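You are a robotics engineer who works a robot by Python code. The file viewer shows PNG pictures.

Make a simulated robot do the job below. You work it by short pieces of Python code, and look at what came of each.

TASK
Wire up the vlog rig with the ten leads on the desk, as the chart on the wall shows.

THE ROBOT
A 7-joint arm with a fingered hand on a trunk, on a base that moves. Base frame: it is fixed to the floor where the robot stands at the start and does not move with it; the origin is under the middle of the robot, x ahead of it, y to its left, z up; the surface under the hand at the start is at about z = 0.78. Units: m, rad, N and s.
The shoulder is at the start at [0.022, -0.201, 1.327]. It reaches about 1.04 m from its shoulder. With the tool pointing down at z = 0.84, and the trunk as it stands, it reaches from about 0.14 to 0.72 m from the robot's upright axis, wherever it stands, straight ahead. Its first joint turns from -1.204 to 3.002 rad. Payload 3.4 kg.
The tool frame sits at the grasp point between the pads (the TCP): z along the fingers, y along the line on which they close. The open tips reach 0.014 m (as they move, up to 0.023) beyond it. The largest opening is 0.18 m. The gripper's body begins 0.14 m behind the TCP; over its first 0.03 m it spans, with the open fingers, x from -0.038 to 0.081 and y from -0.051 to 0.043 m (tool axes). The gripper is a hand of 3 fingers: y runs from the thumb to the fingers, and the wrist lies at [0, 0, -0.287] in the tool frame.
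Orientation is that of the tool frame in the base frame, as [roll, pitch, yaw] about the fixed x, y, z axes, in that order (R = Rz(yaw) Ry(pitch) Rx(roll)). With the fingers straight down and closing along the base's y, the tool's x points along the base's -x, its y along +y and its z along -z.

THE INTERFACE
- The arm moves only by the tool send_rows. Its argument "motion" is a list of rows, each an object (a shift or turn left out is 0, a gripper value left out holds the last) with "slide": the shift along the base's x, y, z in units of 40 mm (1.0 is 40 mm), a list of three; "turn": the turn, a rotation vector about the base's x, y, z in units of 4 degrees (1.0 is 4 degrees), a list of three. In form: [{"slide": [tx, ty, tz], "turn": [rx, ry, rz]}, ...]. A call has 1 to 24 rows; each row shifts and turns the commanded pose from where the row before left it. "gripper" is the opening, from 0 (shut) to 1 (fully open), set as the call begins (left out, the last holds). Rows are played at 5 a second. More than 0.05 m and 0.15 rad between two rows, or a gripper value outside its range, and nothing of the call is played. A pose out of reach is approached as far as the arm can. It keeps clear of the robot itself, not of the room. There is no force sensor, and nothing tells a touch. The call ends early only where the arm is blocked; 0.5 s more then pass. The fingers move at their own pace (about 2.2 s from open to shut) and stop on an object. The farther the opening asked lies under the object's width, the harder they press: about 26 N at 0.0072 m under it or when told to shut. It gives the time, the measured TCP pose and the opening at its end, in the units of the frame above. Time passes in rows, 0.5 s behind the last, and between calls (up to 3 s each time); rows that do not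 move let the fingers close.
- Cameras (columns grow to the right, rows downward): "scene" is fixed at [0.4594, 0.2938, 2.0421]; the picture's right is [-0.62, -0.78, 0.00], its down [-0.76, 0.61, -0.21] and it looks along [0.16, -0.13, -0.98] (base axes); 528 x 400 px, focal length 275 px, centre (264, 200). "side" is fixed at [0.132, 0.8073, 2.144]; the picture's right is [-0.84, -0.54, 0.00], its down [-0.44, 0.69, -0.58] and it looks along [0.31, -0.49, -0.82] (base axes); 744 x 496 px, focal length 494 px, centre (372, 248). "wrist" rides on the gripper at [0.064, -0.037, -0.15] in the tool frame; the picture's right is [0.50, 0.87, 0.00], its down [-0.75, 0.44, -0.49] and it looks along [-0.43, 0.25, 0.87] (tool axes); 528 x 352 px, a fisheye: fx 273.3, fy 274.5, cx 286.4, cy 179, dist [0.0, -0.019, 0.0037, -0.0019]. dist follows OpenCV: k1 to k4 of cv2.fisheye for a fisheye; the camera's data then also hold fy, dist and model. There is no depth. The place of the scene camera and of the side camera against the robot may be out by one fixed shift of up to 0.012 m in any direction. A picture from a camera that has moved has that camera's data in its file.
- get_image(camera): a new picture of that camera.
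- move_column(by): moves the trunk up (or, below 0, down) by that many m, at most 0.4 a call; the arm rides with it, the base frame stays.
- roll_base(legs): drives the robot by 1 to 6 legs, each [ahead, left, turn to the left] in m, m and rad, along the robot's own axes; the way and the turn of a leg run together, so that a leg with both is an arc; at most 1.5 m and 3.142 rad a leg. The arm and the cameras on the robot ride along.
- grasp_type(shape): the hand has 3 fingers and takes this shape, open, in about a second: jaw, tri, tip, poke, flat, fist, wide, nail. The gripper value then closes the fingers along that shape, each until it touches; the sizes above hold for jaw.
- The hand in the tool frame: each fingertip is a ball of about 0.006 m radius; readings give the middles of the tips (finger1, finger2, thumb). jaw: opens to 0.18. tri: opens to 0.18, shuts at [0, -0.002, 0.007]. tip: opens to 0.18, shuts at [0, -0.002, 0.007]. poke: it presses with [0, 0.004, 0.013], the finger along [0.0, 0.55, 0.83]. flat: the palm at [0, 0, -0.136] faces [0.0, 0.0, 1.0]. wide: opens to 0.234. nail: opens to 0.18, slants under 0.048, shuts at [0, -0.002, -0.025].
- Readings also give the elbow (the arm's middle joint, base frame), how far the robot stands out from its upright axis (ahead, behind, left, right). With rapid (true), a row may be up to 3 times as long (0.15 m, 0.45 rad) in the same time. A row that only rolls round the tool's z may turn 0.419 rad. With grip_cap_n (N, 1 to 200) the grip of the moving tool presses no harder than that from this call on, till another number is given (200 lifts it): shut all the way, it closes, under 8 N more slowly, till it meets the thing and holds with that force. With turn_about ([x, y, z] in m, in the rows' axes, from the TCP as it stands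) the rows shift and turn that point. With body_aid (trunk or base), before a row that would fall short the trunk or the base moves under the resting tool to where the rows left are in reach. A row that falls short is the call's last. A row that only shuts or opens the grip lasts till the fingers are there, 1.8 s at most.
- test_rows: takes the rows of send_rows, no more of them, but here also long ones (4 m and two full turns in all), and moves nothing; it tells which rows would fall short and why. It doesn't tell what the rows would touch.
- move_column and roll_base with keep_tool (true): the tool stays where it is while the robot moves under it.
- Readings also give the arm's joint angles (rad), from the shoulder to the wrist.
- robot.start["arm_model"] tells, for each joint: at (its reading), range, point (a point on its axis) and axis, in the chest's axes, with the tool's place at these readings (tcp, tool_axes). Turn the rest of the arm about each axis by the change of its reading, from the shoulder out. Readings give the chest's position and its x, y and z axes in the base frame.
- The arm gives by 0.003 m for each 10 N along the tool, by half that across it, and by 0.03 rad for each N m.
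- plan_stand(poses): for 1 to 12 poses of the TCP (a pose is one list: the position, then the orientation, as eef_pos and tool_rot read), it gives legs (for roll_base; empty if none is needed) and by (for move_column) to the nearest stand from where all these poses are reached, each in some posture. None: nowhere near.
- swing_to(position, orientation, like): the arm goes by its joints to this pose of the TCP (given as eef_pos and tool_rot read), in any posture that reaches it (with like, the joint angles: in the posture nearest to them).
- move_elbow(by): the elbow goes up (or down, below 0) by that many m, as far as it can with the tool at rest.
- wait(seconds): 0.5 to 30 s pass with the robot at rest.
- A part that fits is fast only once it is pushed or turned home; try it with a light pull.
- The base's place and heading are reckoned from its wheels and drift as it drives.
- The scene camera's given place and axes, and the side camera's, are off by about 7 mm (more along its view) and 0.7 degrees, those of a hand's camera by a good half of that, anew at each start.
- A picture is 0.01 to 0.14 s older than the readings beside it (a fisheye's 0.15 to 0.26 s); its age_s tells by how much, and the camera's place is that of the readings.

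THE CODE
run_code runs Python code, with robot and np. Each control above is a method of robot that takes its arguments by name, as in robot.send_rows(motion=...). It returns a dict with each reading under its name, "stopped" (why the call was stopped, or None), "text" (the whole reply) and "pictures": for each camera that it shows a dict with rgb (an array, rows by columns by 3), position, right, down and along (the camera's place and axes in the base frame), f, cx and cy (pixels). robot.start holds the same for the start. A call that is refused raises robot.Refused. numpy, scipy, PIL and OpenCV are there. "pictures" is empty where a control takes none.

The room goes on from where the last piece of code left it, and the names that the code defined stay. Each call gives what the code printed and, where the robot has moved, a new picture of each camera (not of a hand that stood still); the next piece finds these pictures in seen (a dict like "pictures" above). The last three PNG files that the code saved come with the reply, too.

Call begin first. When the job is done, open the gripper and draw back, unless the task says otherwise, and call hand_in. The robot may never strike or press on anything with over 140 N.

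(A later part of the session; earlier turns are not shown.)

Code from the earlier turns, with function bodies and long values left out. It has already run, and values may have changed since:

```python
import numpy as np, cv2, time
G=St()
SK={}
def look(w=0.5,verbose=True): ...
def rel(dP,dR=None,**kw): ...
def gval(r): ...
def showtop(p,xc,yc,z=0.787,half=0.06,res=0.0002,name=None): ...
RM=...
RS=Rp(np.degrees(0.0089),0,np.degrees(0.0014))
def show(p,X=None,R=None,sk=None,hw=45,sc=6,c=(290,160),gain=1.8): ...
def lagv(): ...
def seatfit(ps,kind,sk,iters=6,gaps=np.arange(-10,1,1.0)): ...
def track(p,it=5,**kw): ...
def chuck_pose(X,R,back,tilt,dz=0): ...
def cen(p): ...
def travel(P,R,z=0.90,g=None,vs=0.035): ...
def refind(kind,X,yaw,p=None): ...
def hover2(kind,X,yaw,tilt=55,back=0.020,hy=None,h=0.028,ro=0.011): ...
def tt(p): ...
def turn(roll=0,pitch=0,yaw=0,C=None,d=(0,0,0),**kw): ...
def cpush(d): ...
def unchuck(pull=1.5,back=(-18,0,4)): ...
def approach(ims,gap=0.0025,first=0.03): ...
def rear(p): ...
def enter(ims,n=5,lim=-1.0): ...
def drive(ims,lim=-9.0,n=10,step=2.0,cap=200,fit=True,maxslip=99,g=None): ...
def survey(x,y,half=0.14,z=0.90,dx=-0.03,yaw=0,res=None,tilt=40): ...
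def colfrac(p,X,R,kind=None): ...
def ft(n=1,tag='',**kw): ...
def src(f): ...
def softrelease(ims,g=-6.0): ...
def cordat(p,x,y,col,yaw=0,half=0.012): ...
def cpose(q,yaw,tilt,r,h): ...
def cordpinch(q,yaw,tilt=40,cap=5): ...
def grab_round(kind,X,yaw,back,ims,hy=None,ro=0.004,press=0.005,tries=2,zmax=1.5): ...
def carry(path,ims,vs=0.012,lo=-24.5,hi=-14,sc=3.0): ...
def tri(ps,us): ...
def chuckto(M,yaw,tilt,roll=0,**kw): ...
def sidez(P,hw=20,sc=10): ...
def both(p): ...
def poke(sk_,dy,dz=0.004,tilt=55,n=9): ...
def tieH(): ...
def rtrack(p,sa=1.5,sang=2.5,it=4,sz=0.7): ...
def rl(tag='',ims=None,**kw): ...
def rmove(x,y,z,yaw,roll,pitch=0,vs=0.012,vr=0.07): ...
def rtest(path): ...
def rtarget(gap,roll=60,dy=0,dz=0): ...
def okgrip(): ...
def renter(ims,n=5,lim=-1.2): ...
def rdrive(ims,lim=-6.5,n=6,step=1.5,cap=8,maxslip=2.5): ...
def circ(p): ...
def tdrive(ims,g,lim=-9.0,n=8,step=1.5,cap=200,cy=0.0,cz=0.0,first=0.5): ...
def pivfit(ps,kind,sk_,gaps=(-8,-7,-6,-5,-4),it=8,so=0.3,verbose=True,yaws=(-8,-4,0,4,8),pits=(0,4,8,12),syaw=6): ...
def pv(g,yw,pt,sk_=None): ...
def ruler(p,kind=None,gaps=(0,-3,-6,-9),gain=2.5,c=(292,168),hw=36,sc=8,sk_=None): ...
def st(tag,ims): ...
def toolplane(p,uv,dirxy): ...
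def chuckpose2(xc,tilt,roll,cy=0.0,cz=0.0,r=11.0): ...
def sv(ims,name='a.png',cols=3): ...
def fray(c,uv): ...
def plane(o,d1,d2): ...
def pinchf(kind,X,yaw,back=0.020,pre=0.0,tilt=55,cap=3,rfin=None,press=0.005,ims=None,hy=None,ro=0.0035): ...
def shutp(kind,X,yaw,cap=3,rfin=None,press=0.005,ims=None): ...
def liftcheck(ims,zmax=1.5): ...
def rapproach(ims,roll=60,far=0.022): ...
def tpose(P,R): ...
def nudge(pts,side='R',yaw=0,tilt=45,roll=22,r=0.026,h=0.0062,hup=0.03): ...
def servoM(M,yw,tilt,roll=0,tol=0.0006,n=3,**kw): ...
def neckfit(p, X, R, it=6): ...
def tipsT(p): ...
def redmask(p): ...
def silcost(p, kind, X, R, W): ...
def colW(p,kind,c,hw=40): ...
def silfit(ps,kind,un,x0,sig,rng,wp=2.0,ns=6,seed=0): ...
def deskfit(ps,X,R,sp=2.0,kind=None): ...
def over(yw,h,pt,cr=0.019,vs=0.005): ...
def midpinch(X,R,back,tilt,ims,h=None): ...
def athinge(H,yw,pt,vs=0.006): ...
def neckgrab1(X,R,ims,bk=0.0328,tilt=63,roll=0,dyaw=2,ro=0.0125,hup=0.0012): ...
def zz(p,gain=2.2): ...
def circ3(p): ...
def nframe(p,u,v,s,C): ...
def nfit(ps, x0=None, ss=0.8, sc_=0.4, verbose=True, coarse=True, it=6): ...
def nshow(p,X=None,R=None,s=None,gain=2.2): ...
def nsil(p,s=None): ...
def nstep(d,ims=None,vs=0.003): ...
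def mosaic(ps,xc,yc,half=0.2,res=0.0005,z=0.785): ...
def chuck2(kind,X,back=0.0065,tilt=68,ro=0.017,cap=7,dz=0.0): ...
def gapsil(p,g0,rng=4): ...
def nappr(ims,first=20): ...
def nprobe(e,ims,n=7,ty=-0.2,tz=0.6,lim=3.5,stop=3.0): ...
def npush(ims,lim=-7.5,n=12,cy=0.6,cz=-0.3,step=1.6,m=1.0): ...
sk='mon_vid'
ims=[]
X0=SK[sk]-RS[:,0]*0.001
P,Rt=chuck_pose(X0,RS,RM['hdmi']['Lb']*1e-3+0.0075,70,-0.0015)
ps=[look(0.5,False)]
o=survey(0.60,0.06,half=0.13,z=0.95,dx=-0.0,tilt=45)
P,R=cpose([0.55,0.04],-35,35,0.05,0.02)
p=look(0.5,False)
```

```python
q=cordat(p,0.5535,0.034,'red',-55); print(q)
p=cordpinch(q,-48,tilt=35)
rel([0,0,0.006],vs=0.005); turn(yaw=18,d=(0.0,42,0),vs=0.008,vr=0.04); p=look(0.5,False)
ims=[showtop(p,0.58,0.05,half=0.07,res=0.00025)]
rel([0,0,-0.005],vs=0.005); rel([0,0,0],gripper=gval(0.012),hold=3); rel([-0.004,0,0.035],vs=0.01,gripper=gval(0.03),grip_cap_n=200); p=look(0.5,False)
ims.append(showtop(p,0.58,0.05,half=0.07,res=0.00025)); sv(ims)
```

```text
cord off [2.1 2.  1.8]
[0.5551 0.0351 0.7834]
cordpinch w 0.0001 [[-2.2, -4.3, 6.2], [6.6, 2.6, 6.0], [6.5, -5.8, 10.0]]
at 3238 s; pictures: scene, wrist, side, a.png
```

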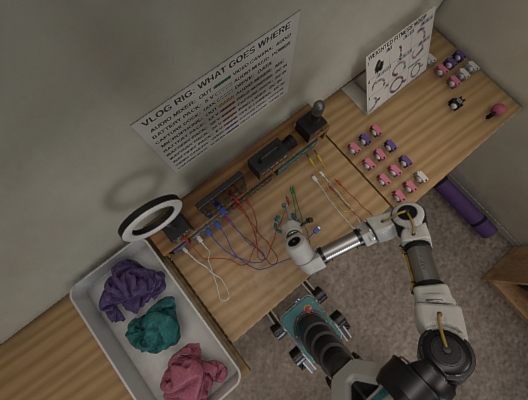

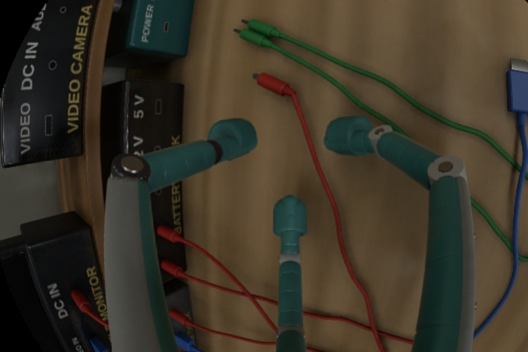

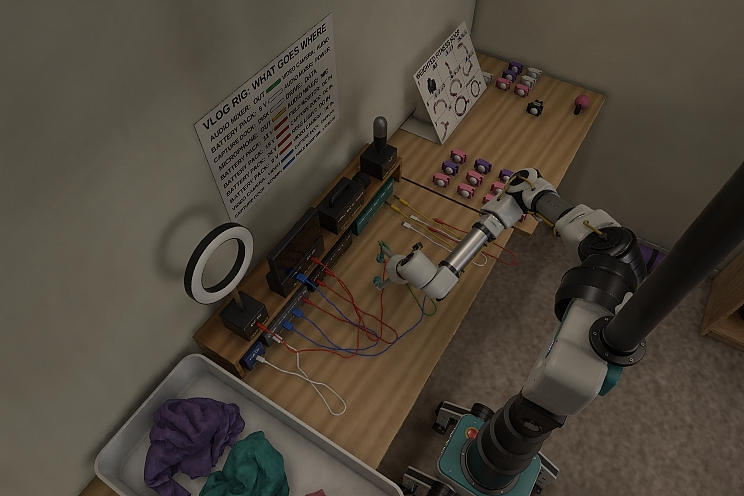

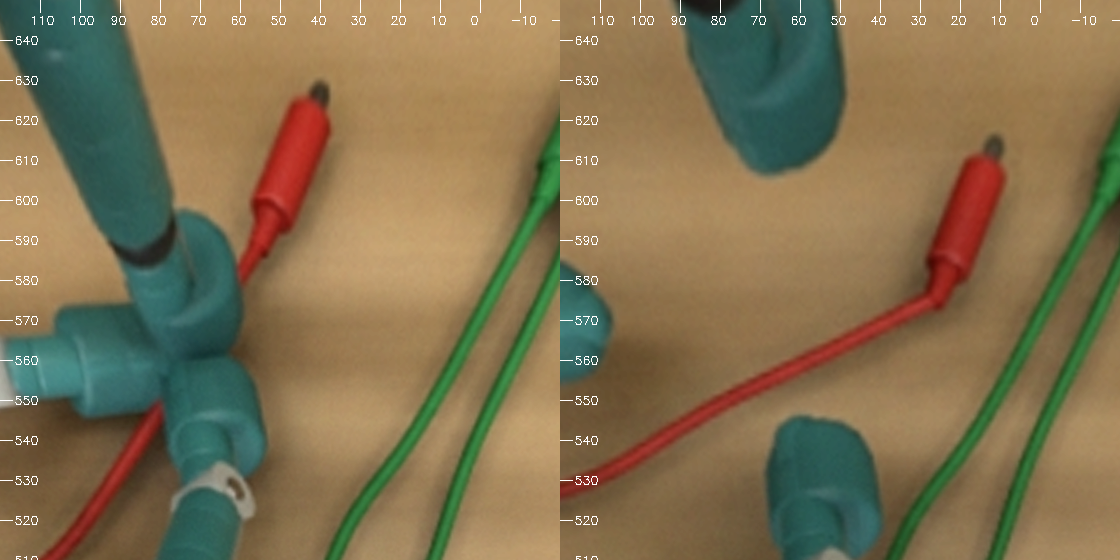

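```python
sk='b12'; ims=[]
X,yaw=refind('dc',[0.610,0.013],-20)
X,yaw=hover2('dc',X,yaw)
p,X,R=grab_round('dc',X,yaw,0.0215,ims); sv(ims)
```

```text
found [606.8  14.  786.5] -21.5 cost 0.10 nlm 18
found [606.6  14.1 786.5] -21.2 cost 0.10 nlm 31
down [[-21.9, -13.0, 3.2], [-21.2, 14.8, 1.9], [-9.0, 0.9, 22.0]]
shut 0.0106 [[-21.6, -10.5, 0.0], [-21.2, 10.7, 0.2], [-12.9, 0.3, 14.5]] [0.81 0.56 0.  ] 0.5 lag [-0.3  0.5  1.1]
w 0.0109
firm w 0.0098
lifted tip [-98.45 -71.98 -23.89] ypr [-20.6  -2.   -0.1] mid [-21.    0.6  -0.7] dl -0.05 cost 0.20 nlm 28 t 3257
[[-21.4, -9.4, 0.7], [-20.7, 10.6, -0.7], [-11.5, 0.9, 14.4]] col 1.0 w 0.0098
at 3257 s; pictures: scene, wrist, side, a.png
```

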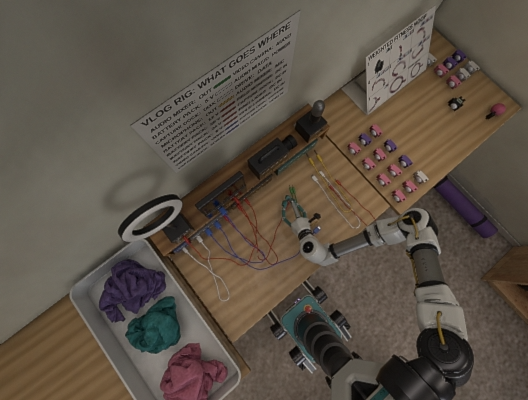

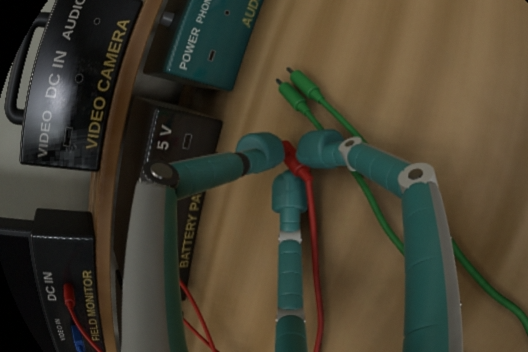

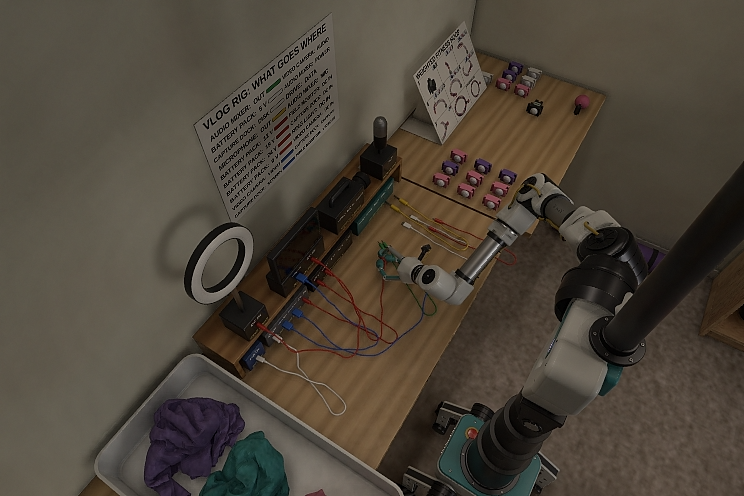

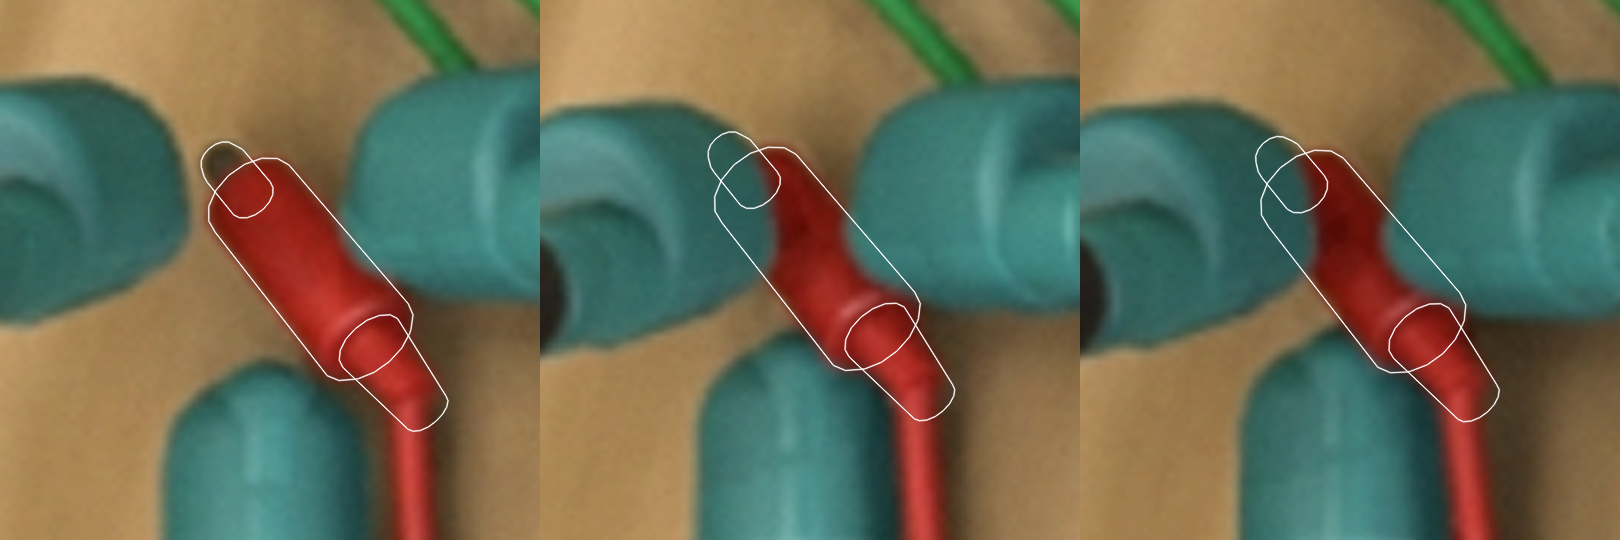

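```python
ims=[]
r=carry([(0.615,0.035,0.800,-16),(0.635,0.062,0.808,-9),(0.660,0.082,0.816,-1)],ims,vs=0.01)
if r is not None: p,X,R=approach(ims,first=0.02)
sv(ims)
```

```text
at [614.  34. 800.] [-17.    0.1   0. ] mid [-21.7   0.4   0. ] c 0.20 n 24
        [[10.6, 5.7, 6.5], [-9.9, 6.4, 6.5], [0.2, -11.1, 6.7]] 0.0105
at [635.  63. 808.] [-8.1 -0.4  0. ] mid [-21.6   0.5  -0.1] c 0.19 n 20
        [[10.6, 5.7, 6.5], [-9.9, 6.4, 6.5], [0.2, -11.1, 6.7]] 0.0103
at [661.  83. 816.] [-0.8  0.1  0. ] mid [-21.4   0.7  -0.4] c 0.19 n 20
        [[9.9, 5.9, 7.1], [-9.9, 6.4, 6.5], [0.2, -11.1, 6.7]] 0.011
far tip [-20.    -1.05  -1.54] ypr [-1.  -1.7 -0.1] mid [-21.9   0.7   0.5] oc [-20.9  -1.5  -0.7   1.3] lag [22.6 -0.7  0.7] c 0.29 n 22 t 3264
8 tip [-7.42  0.99  0.68] ypr [ 1.5  0.7 -0.1] mid [-21.9   0.7   0.3] oc [-7.3  1.   0.6 -0.2] lag [12.3  0.6  0.6] c 0.27 n 23 t 3265
3 tip [-2.7   0.39  0.86] ypr [ 0.4  0.7 -0.1] mid [-21.9   0.5  -0.1] oc [-2.1  0.7  0.3 -0.8] lag [12.5  0.6  0.7] c 0.26 n 20 t 3267
al tip [-2.68 -0.43 -1.85] ypr [-0.4 -1.  -0.1] mid [-21.8   0.7   0.2] oc [-4.2 -1.1 -0.5  2.1] lag [12.6  0.6 -0.3] c 0.26 n 20 t 3269
al tip [-3.29 -0.38  0.46] ypr [-0.4 -0.2 -0.1] mid [-21.8   0.7   0.2] oc [-2.7 -0.1 -0.1 -0.8] lag [11.9  0.3  0.2] c 0.25 n 20 t 3271
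al tip [-2.56  0.34  0.08] ypr [-0.   0.2 -0.1] mid [-21.7   0.7   0.2] oc [-2.6  0.3  0.2  0.1] lag [12.7  0.5 -0. ] c 0.28 n 20 t 3273
at 3273 s; pictures: scene, wrist, side, a.png
```

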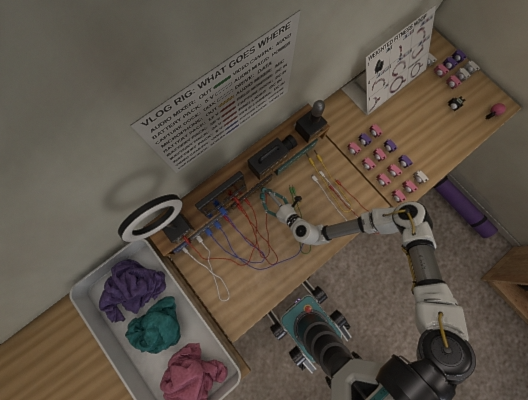

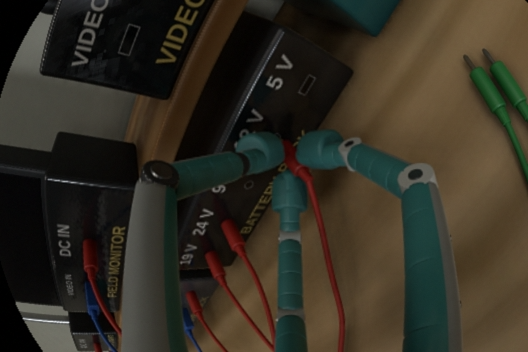

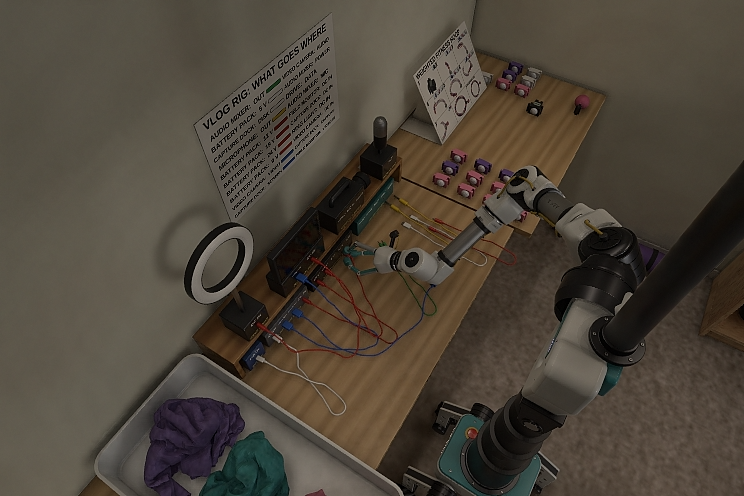

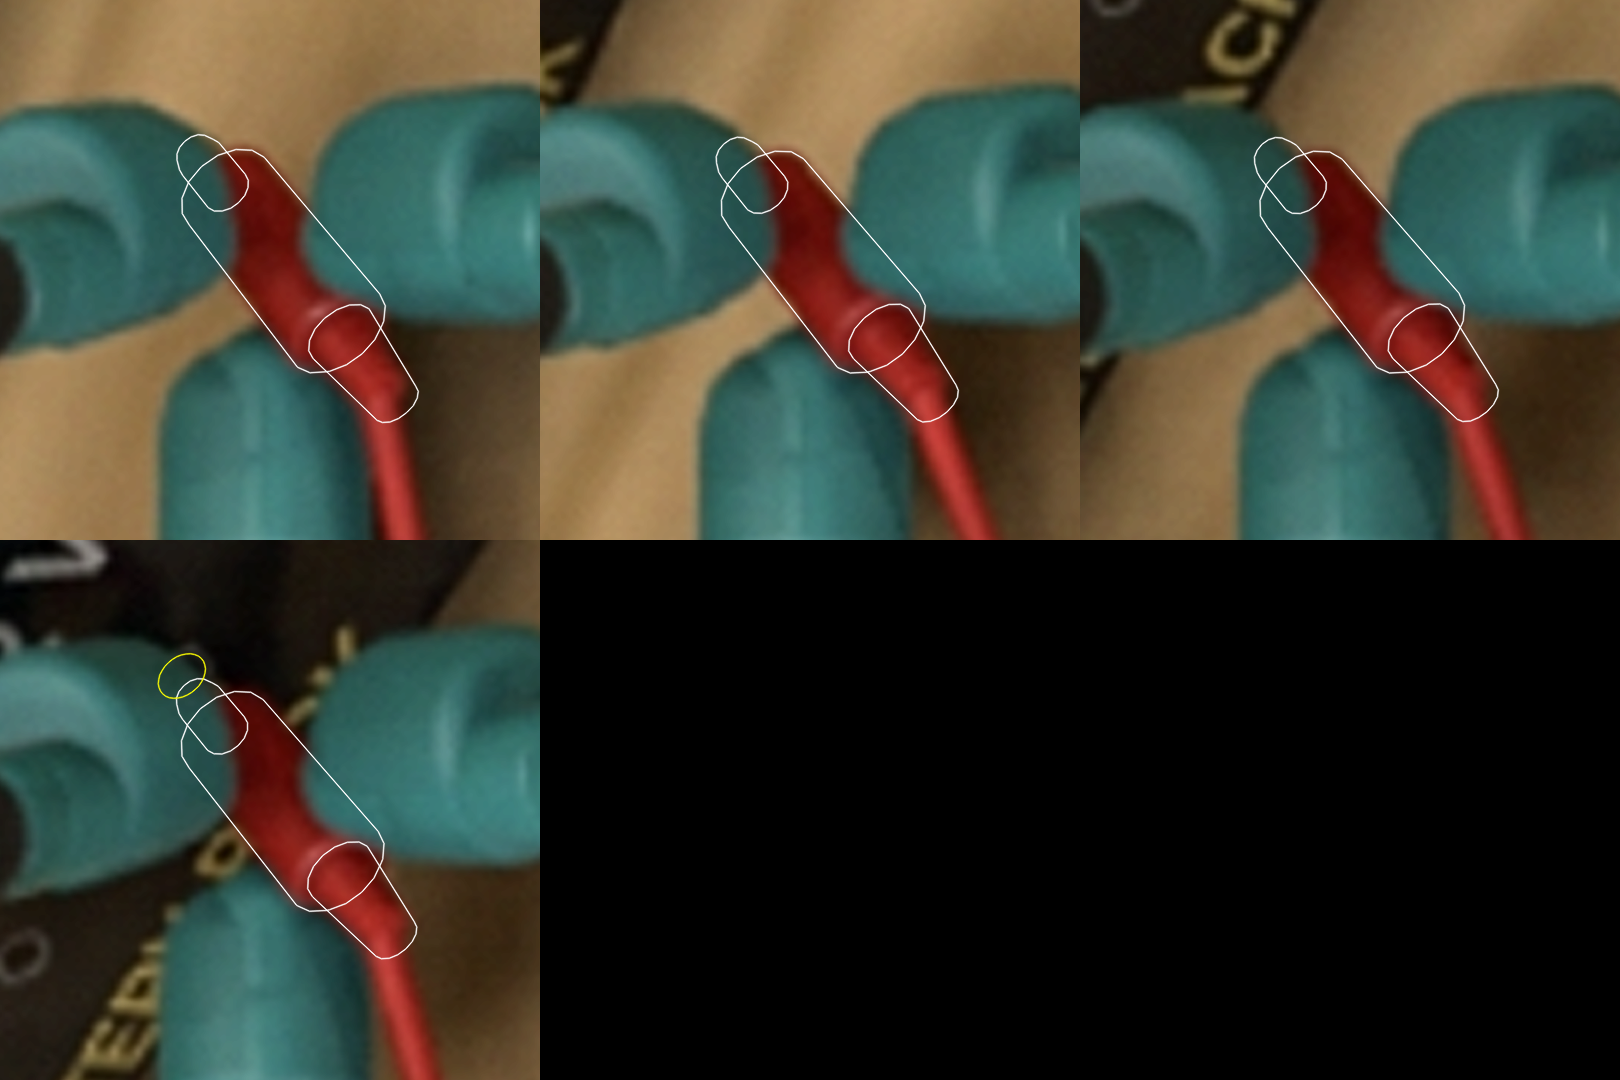

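```python
ims=[]; p,X,R=enter(ims); sv(ims)
```

```text
in tip [-0.58  0.04  0.49] ypr [-0.2  2.2 -0.1] mid [-21.9   0.7   0.4] oc [-0.1  0.2  0.1 -0.6] lag [-0.6  0.  -0.4] c 0.25 n 20 t 3274
      rear [-32.    0.1  -0.5] [-31.2   0.3  -1.1]
in tip [0.46 0.   0.22] ypr [ 0.7  0.9 -0.1] mid [-21.6   0.8   0.4] oc [ 0.7  0.1  0.  -0.3] lag [-0.5 -0.4 -0.2] c 0.23 n 20 t 3275
      rear [-30.6  -0.4  -0. ] [-30.4  -0.3  -0.5]
in tip [ 0.19 -0.38  0.42] ypr [-0.7  2.2 -0.1] mid [-21.2   0.8   0.6] oc [ 0.8 -0.1 -0.1 -0.8] lag [-1.5 -0.2 -0.6] c 0.23 n 20 t 3276
      rear [-30.4   0.1  -0.4] [-30.3   0.3  -1.3]
at 3276 s; pictures: scene, wrist, side, a.png
```

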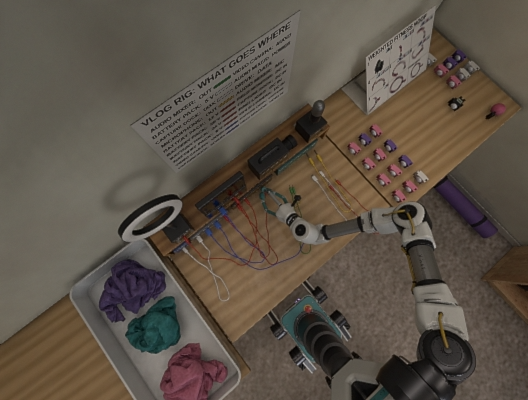

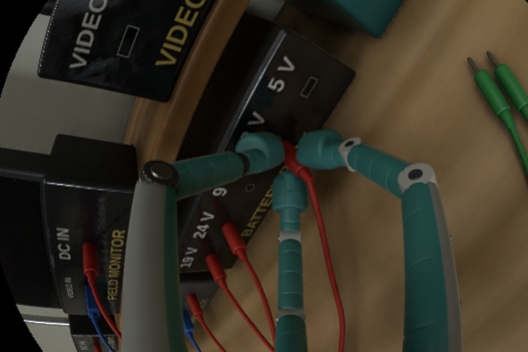

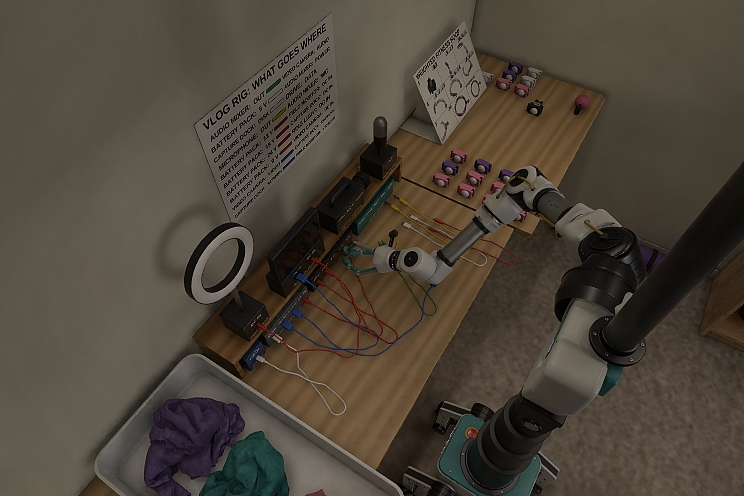

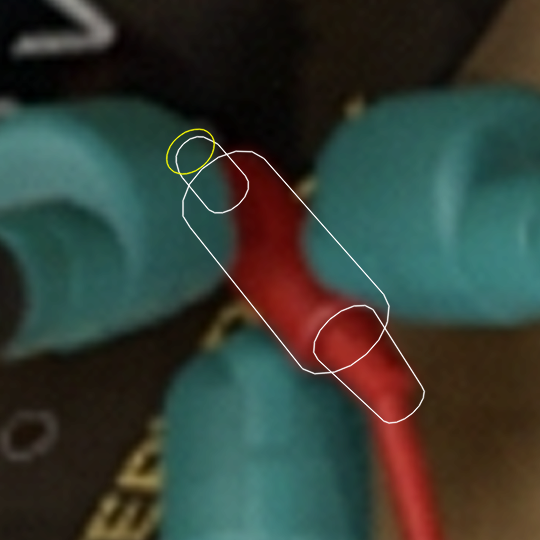

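```python
ims=[]
for k in range(2):
    rel(RS@np.array([0.9,0.1,0.2])*1e-3,vs=0.0015); p,X,R=ft(1,'in'); print('      rear',np.round(rear(p),1),tt(p)); ims.append(show(p,X,R,sk))
    if lagv()[0]<-2.0: break
sv(ims)
```

```text
in tip [ 1.08 -0.29  1.21] ypr [-0.5  1.1 -0.1] mid [-21.2   0.9   0.7] oc [ 2.3  0.3  0.1 -1.7] lag [-1.4 -0.2  0.7] c 0.20 n 20 t 3277
      rear [-29.5   0.1   1.1] [[9.8, 5.7, 6.5], [-9.4, 6.4, 6.6], [0.2, -11.1, 6.7]]
in tip [ 1.46 -0.46  1.26] ypr [-0.3  1.7 -0.1] mid [-21.2   0.9   0.7] oc [ 2.8  0.1  0.1 -1.9] lag [-1.9 -0.6  0.2] c 0.21 n 21 t 3278
      rear [-29.1  -0.1   0.9] [[9.8, 5.7, 6.5], [-10.1, 5.9, 6.1], [0.2, -11.1, 6.7]]
at 3278 s; pictures: scene, wrist, side, a.png
```

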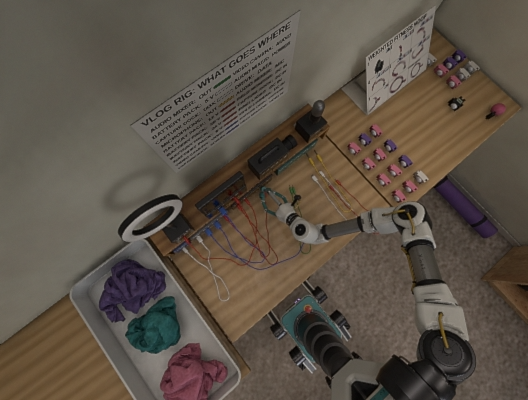

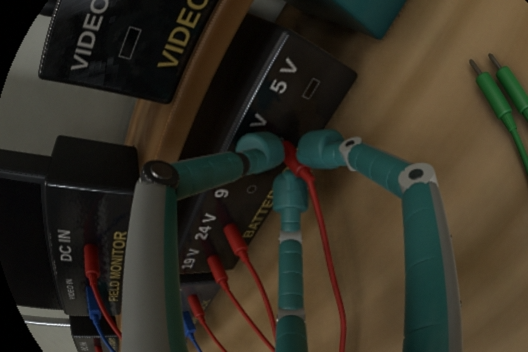

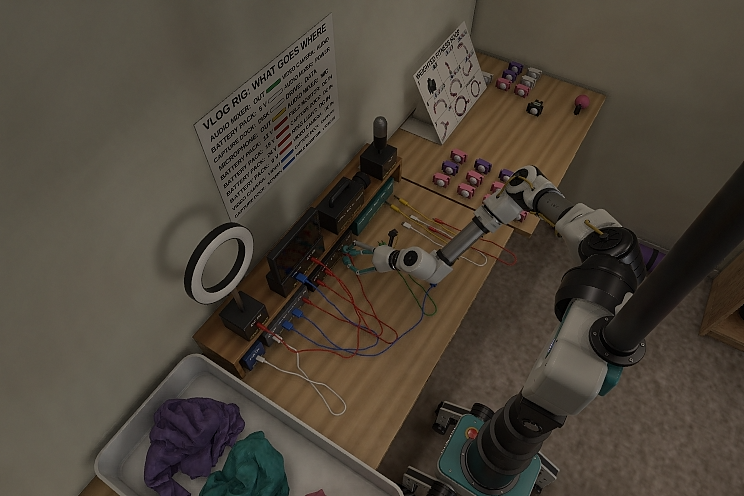

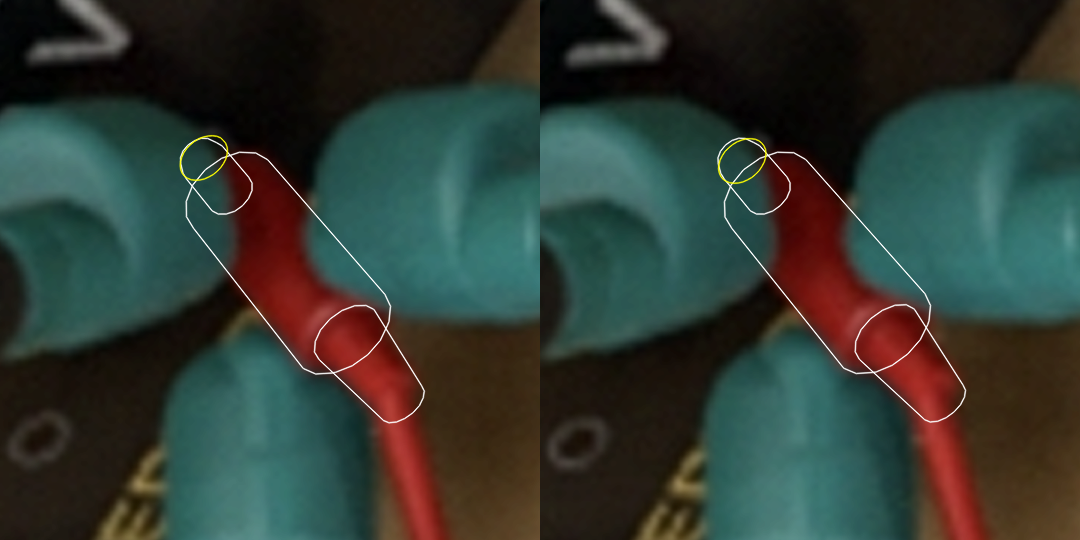

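```python
ims=[]; p,X,R=drive(ims,lim=-7,n=7,step=1.5,cap=8,maxslip=3); sv(ims)
```

```text
dr rear [-28.2  -0.    0.8] lag [-2.  -0.6  0.9] thumb -19.5 gap -7.4 slip 0.9 oc [ 3.1 -0.1 -1.6] ypr [-2.4  1.2 -0.1] c 0.20 fz [ 0.9 -0.2] w 0.0102
dr rear [-27.   -0.    0.1] lag [-2.4 -0.4  0.8] thumb -18.4 gap -6.0 slip 0.6 oc [ 4.   0.  -0.7] ypr [-0.7  1.3 -0.1] c 0.21 fz [ 1.4 -0.8] w 0.0099
dr rear [-26.3  -0.   -0.4] lag [-3.1 -0.1  0.4] thumb -17.6 gap -6.4 slip 1.8 oc [ 4.1  0.  -1.6] ypr [-0.9  3.4 -0.1] c 0.22 fz [-0.4 -0.1] w 0.0098
dr rear [-25.4  -0.1   0. ] lag [-3.7  0.   0.5] thumb -16.7 gap -6.1 slip 2.4 oc [ 4.5  0.2 -1.7] ypr [-0.9  3.9 -0.1] c 0.20 fz [0.1 0.5] w 0.01
dr rear [-22.8  -0.2   0.6] lag [-2.6  0.1  1.2] thumb -14.1 gap -6.4 slip 5.3 oc [ 5.3  0.4 -3.3] ypr [-1.1  5.4 -0.1] c 0.22 fz [1.6 1.2] w 0.0104
at 3283 s; pictures: scene, wrist, side, a.png
```

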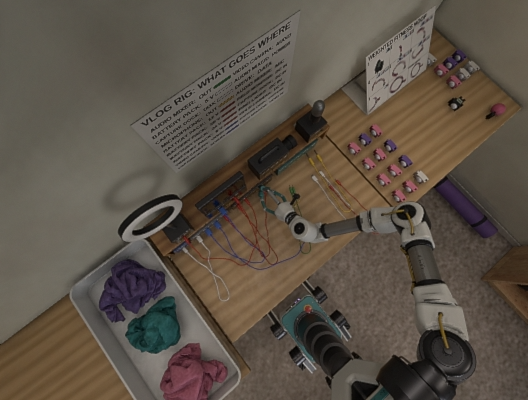

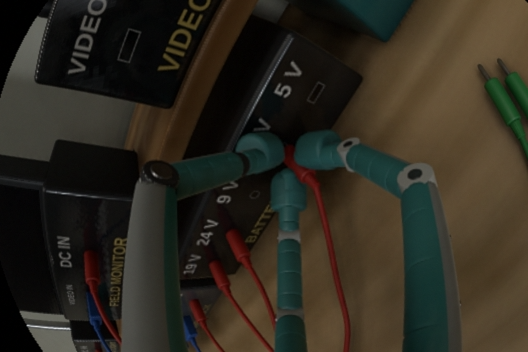

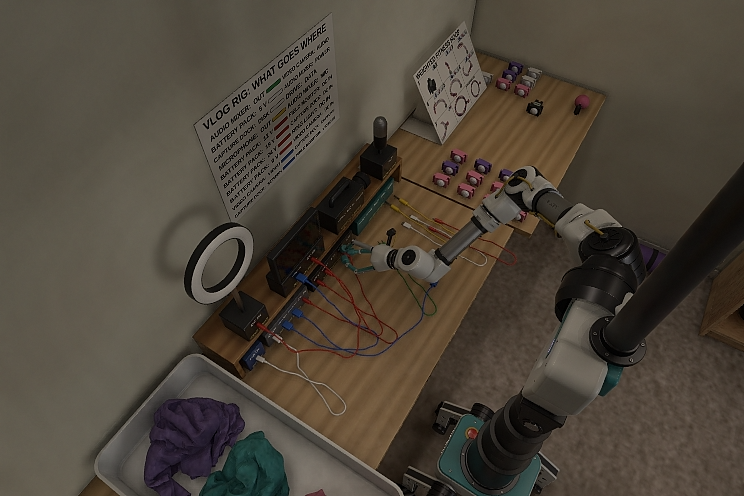

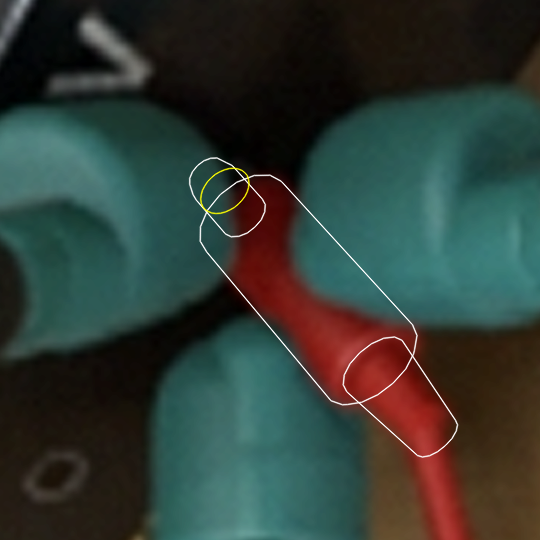

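```python
ims=[]; p,X,R=softrelease(ims,-5.0); print(np.round(RS.T@(X-R[:,0]*0.033-SK[sk])*1e3,1)); sv(ims)
```

```text
w 0.0186
b12 body front (gap,y,z) [-6.46  0.04 -0.1 ] ypr [1.3 0.1 0. ] dl 0.16 cost 0.25
col 1.0
[-39.5  -0.7  -0.2]
at 3286 s; pictures: scene, wrist, side, a.png
```

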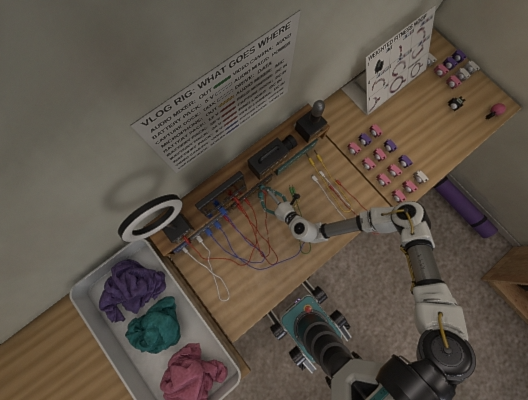

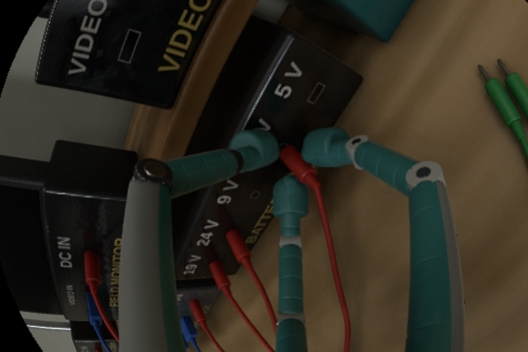

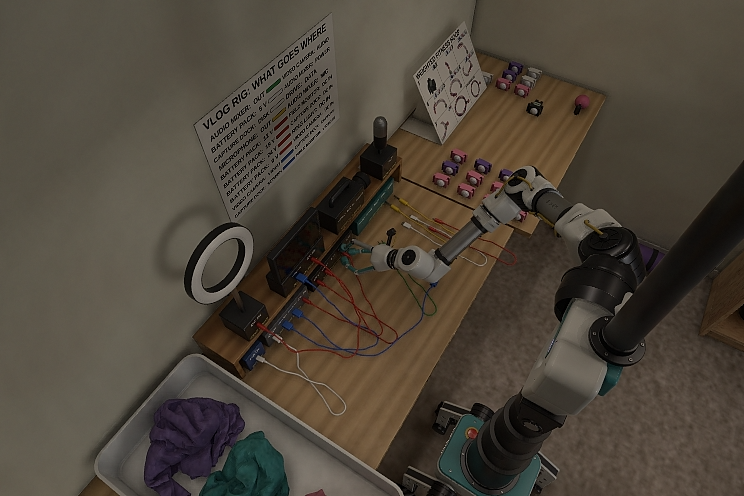

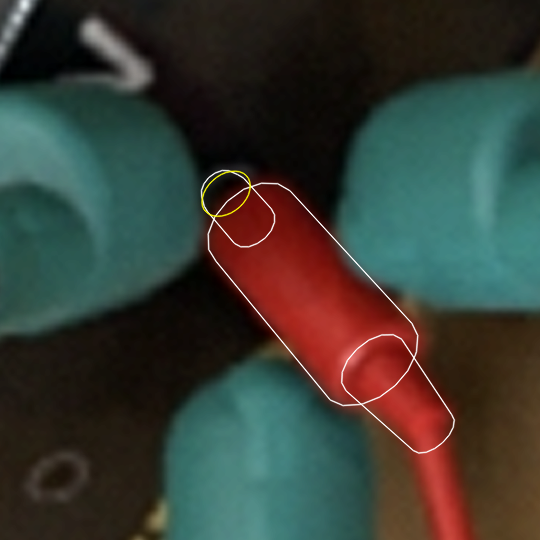

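```python
ims=[]; X0=SK[sk]-RS[:,0]*0.0062
p=chuck2('dc',X0,back=0.0072,dz=-0.002,dy=0) if False else chuck2('dc',X0+RS[:,1]*(-0.0005),back=0.0072,dz=-0.002,tilt=70); ims.append(nshow(p,X0,RS,sk))
if G.r['width']>0.0005 or tipsT(p)[2][1]<-4.5:
    p=npush(ims,lim=-8.5,n=14,cz=0.0)
sv([ims[0]]+ims[1:][::-3][:5][::-1])
```

```text
chuck cen [-38.3  -1.4  -1.6] w 0.0005 [[8.3, 3.1, 7.3], [-5.8, 2.8, 8.3], [0.1, -5.3, 6.7]]
[0.8 0.6 0.6] cen [-38.8  -1.   -1.4] lag [-0.7 -0.3 -0.1] w 0.0006
[1.6 0.6 0.6] cen [-38.6  -0.2  -0.8] lag [-2.1  0.  -0.1] w 0.0006
[1.6 0.5 0.5] cen [-37.4   0.9  -0.1] lag [-2.2  0.3 -0. ] w 0.0
[ 1.6 -0.2  0.1] cen [-37.2   0.9  -0.5] lag [-3.6  0.4 -0.5] w 0.0
[ 1.6 -0.2  0.3] cen [-36.9   0.8  -0.6] lag [-4.9  0.5 -0.9] w 0.0
[ 1.6 -0.1  0.4] cen [-36.5   1.   -1.2] lag [-6.1  0.9 -1.7] w 0.0004
[ 1.6 -0.3  0.6] cen [-36.7   1.   -1. ] lag [-7.6  1.2 -2.2] w 0.0004
[ 1.6 -0.2  0.6] cen [-36.5   0.7  -1.3] lag [-8.9  1.4 -2.4] w 0.0003
[[7.2, 2.8, 7.3], [-4.6, 2.8, 7.3], [0.4, -1.2, 4.9]]
at 3302 s; pictures: scene, wrist, side, a.png
```

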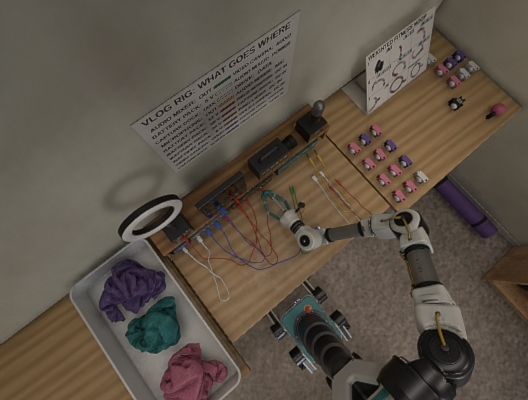

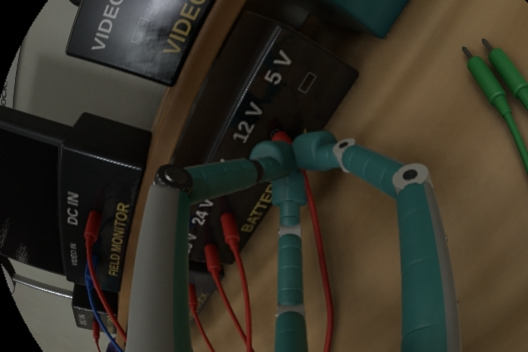

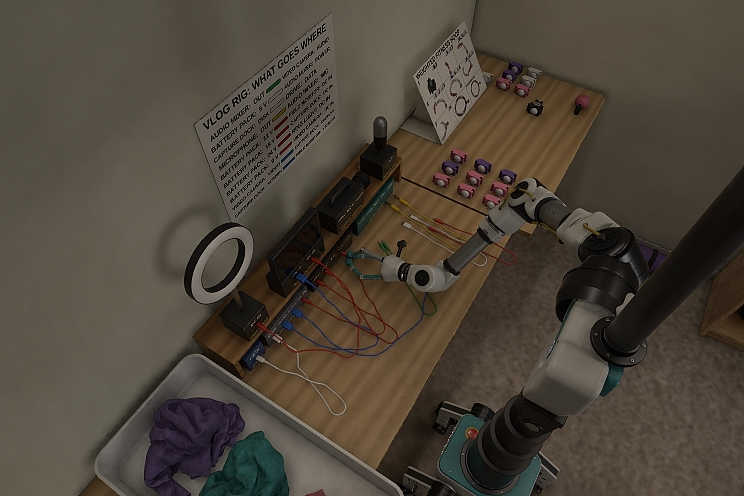

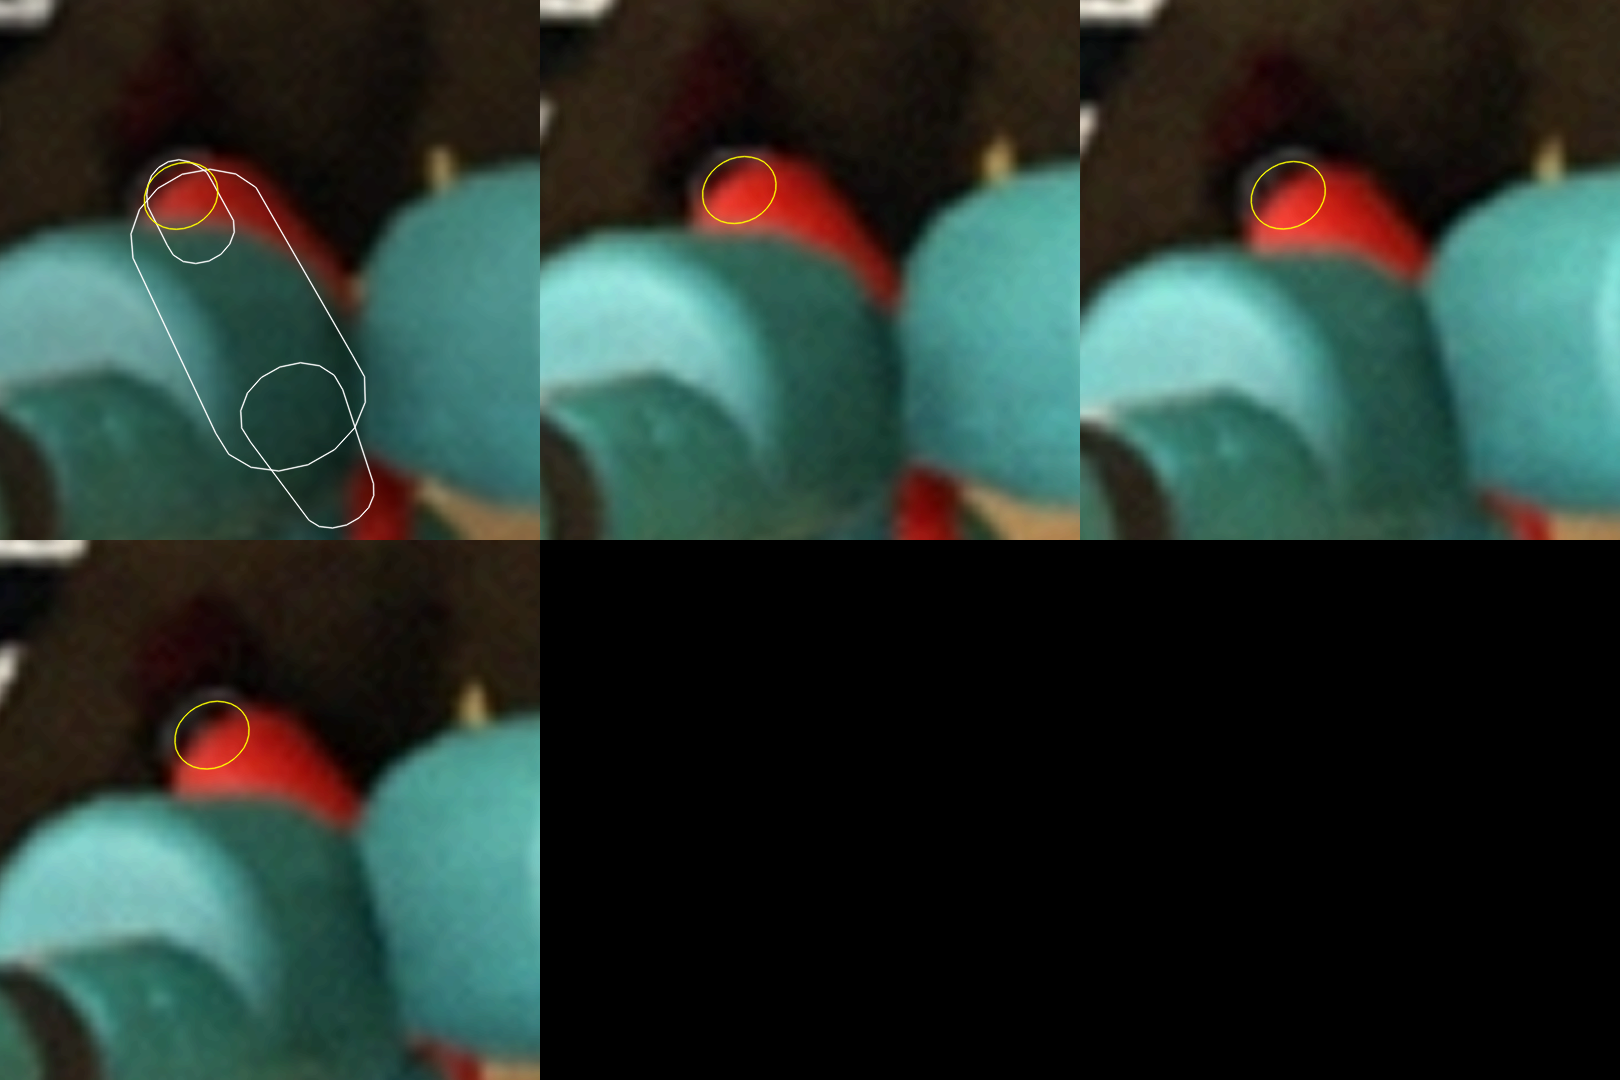

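```python
l=lagv(); cpush([l[0]+0.3,l[1]*0.9,l[2]*0.9]); ims=[nshow(G.p,None,None,sk,gain=3)]
rel([0,0,0],grip_cap_n=3,hold=1); rel(RS@np.array([-1,0,0])*1e-3,gripper=gval(0.016),hold=5); rel([0,0,0],grip_cap_n=200,hold=1); p=look(0.5,False)
x,(m_,X,R)=seatfit([p],'dc',sk,8,gaps=[-6]); print(np.round(RS.T@(X-R[:,0]*0.033-SK[sk])*1e3,1),colfrac(p,X,R)); ims+=[nshow(p,X,R,sk),show(p,X,R,sk)]; sv(ims)
```

```text
[-8.6  1.3 -2.2] cen [-37.4   0.9  -0.1] lag [-1.2 -0.1 -0.1] w 0.0002
b12 body front (gap,y,z) [-7.08 -0.27 -0.1 ] ypr [ 0.7  5.4 -0. ] dl 0.17 cost 0.23
[-39.9  -0.7  -3.2] 1.0
at 3307 s; pictures: scene, wrist, side, a.png
```

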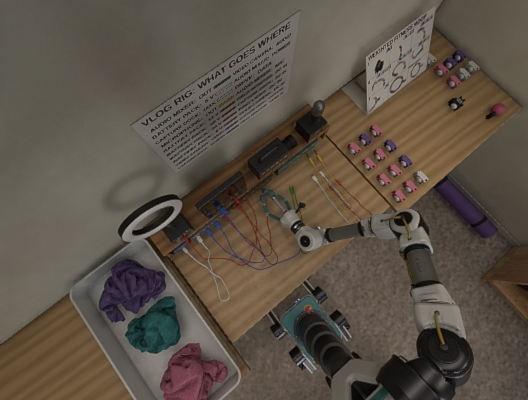

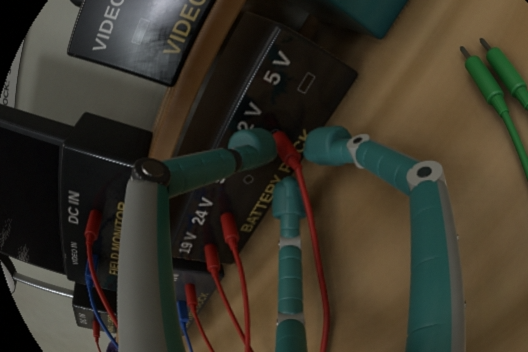

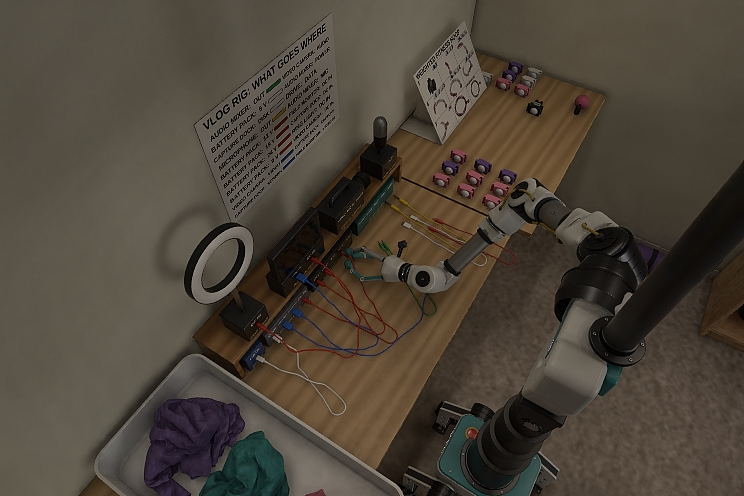

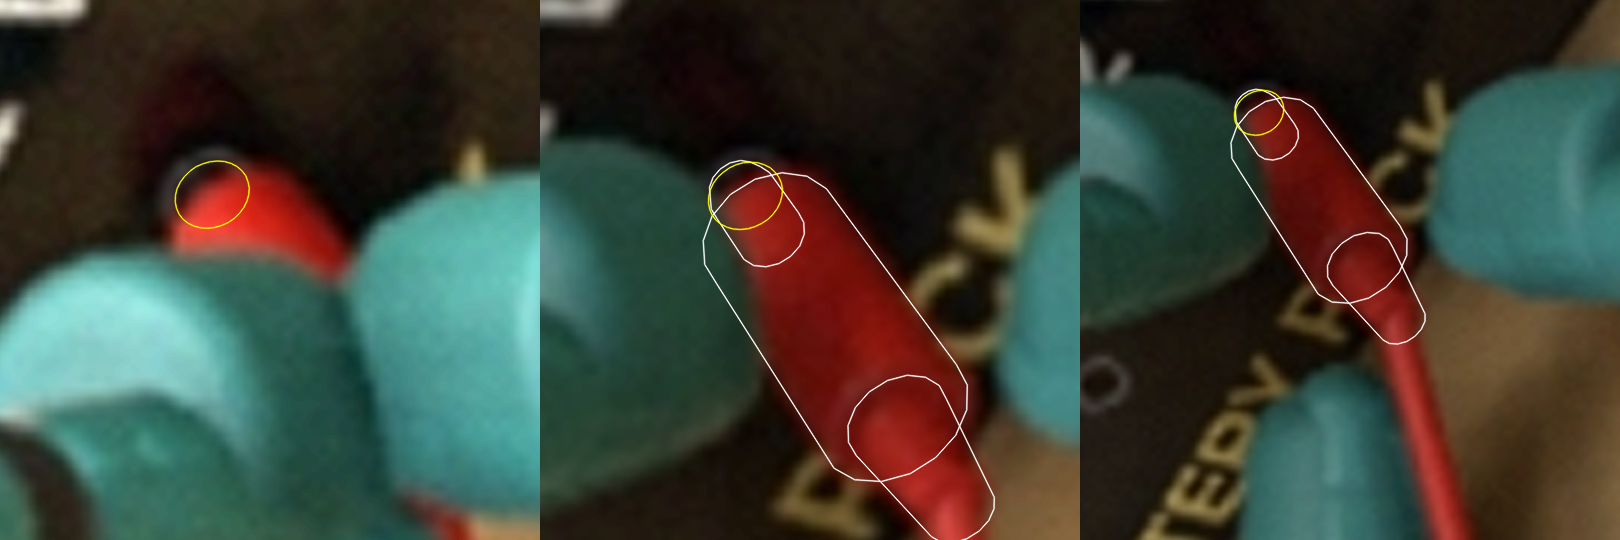

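```python
ims=[]; X0=SK[sk]-RS[:,0]*0.0068
p=chuck2('dc',X0,back=0.0070,dz=-0.0052,tilt=71,ro=0.016); ims.append(nshow(p,X0,RS,sk))
for k in range(2):
    c=cen(G.p); p=cpush([0.5,np.clip(0.5-c[1],-1.5,1.5)*0.8,np.clip(-0.2-c[2],-2.5,2.5)*0.85]); ims.append(nshow(p,X0,RS,sk)); print(tipsT(p))
sv(ims)
```

```text
chuck cen [-39.6   0.7  -4.1] w 0.004 [[6.6, 3.1, 7.2], [-6.8, 3.2, 7.4], [0.4, -8.8, 6.9]]
[ 0.5 -0.1  2.1] cen [-39.6   0.9  -3.3] lag [-0.2  0.1 -0.7] w 0.0036
[[7.0, 4.0, 7.1], [-6.8, 3.2, 7.4], [-0.7, -7.8, 7.0]]
[ 0.5 -0.3  2.1] cen [-39.3   0.5  -1. ] lag [-0.5 -0.  -0.5] w 0.0034
[[7.0, 4.0, 7.1], [-6.8, 3.2, 7.4], [-0.7, -7.8, 7.0]]
at 3314 s; pictures: scene, wrist, side, a.png
```

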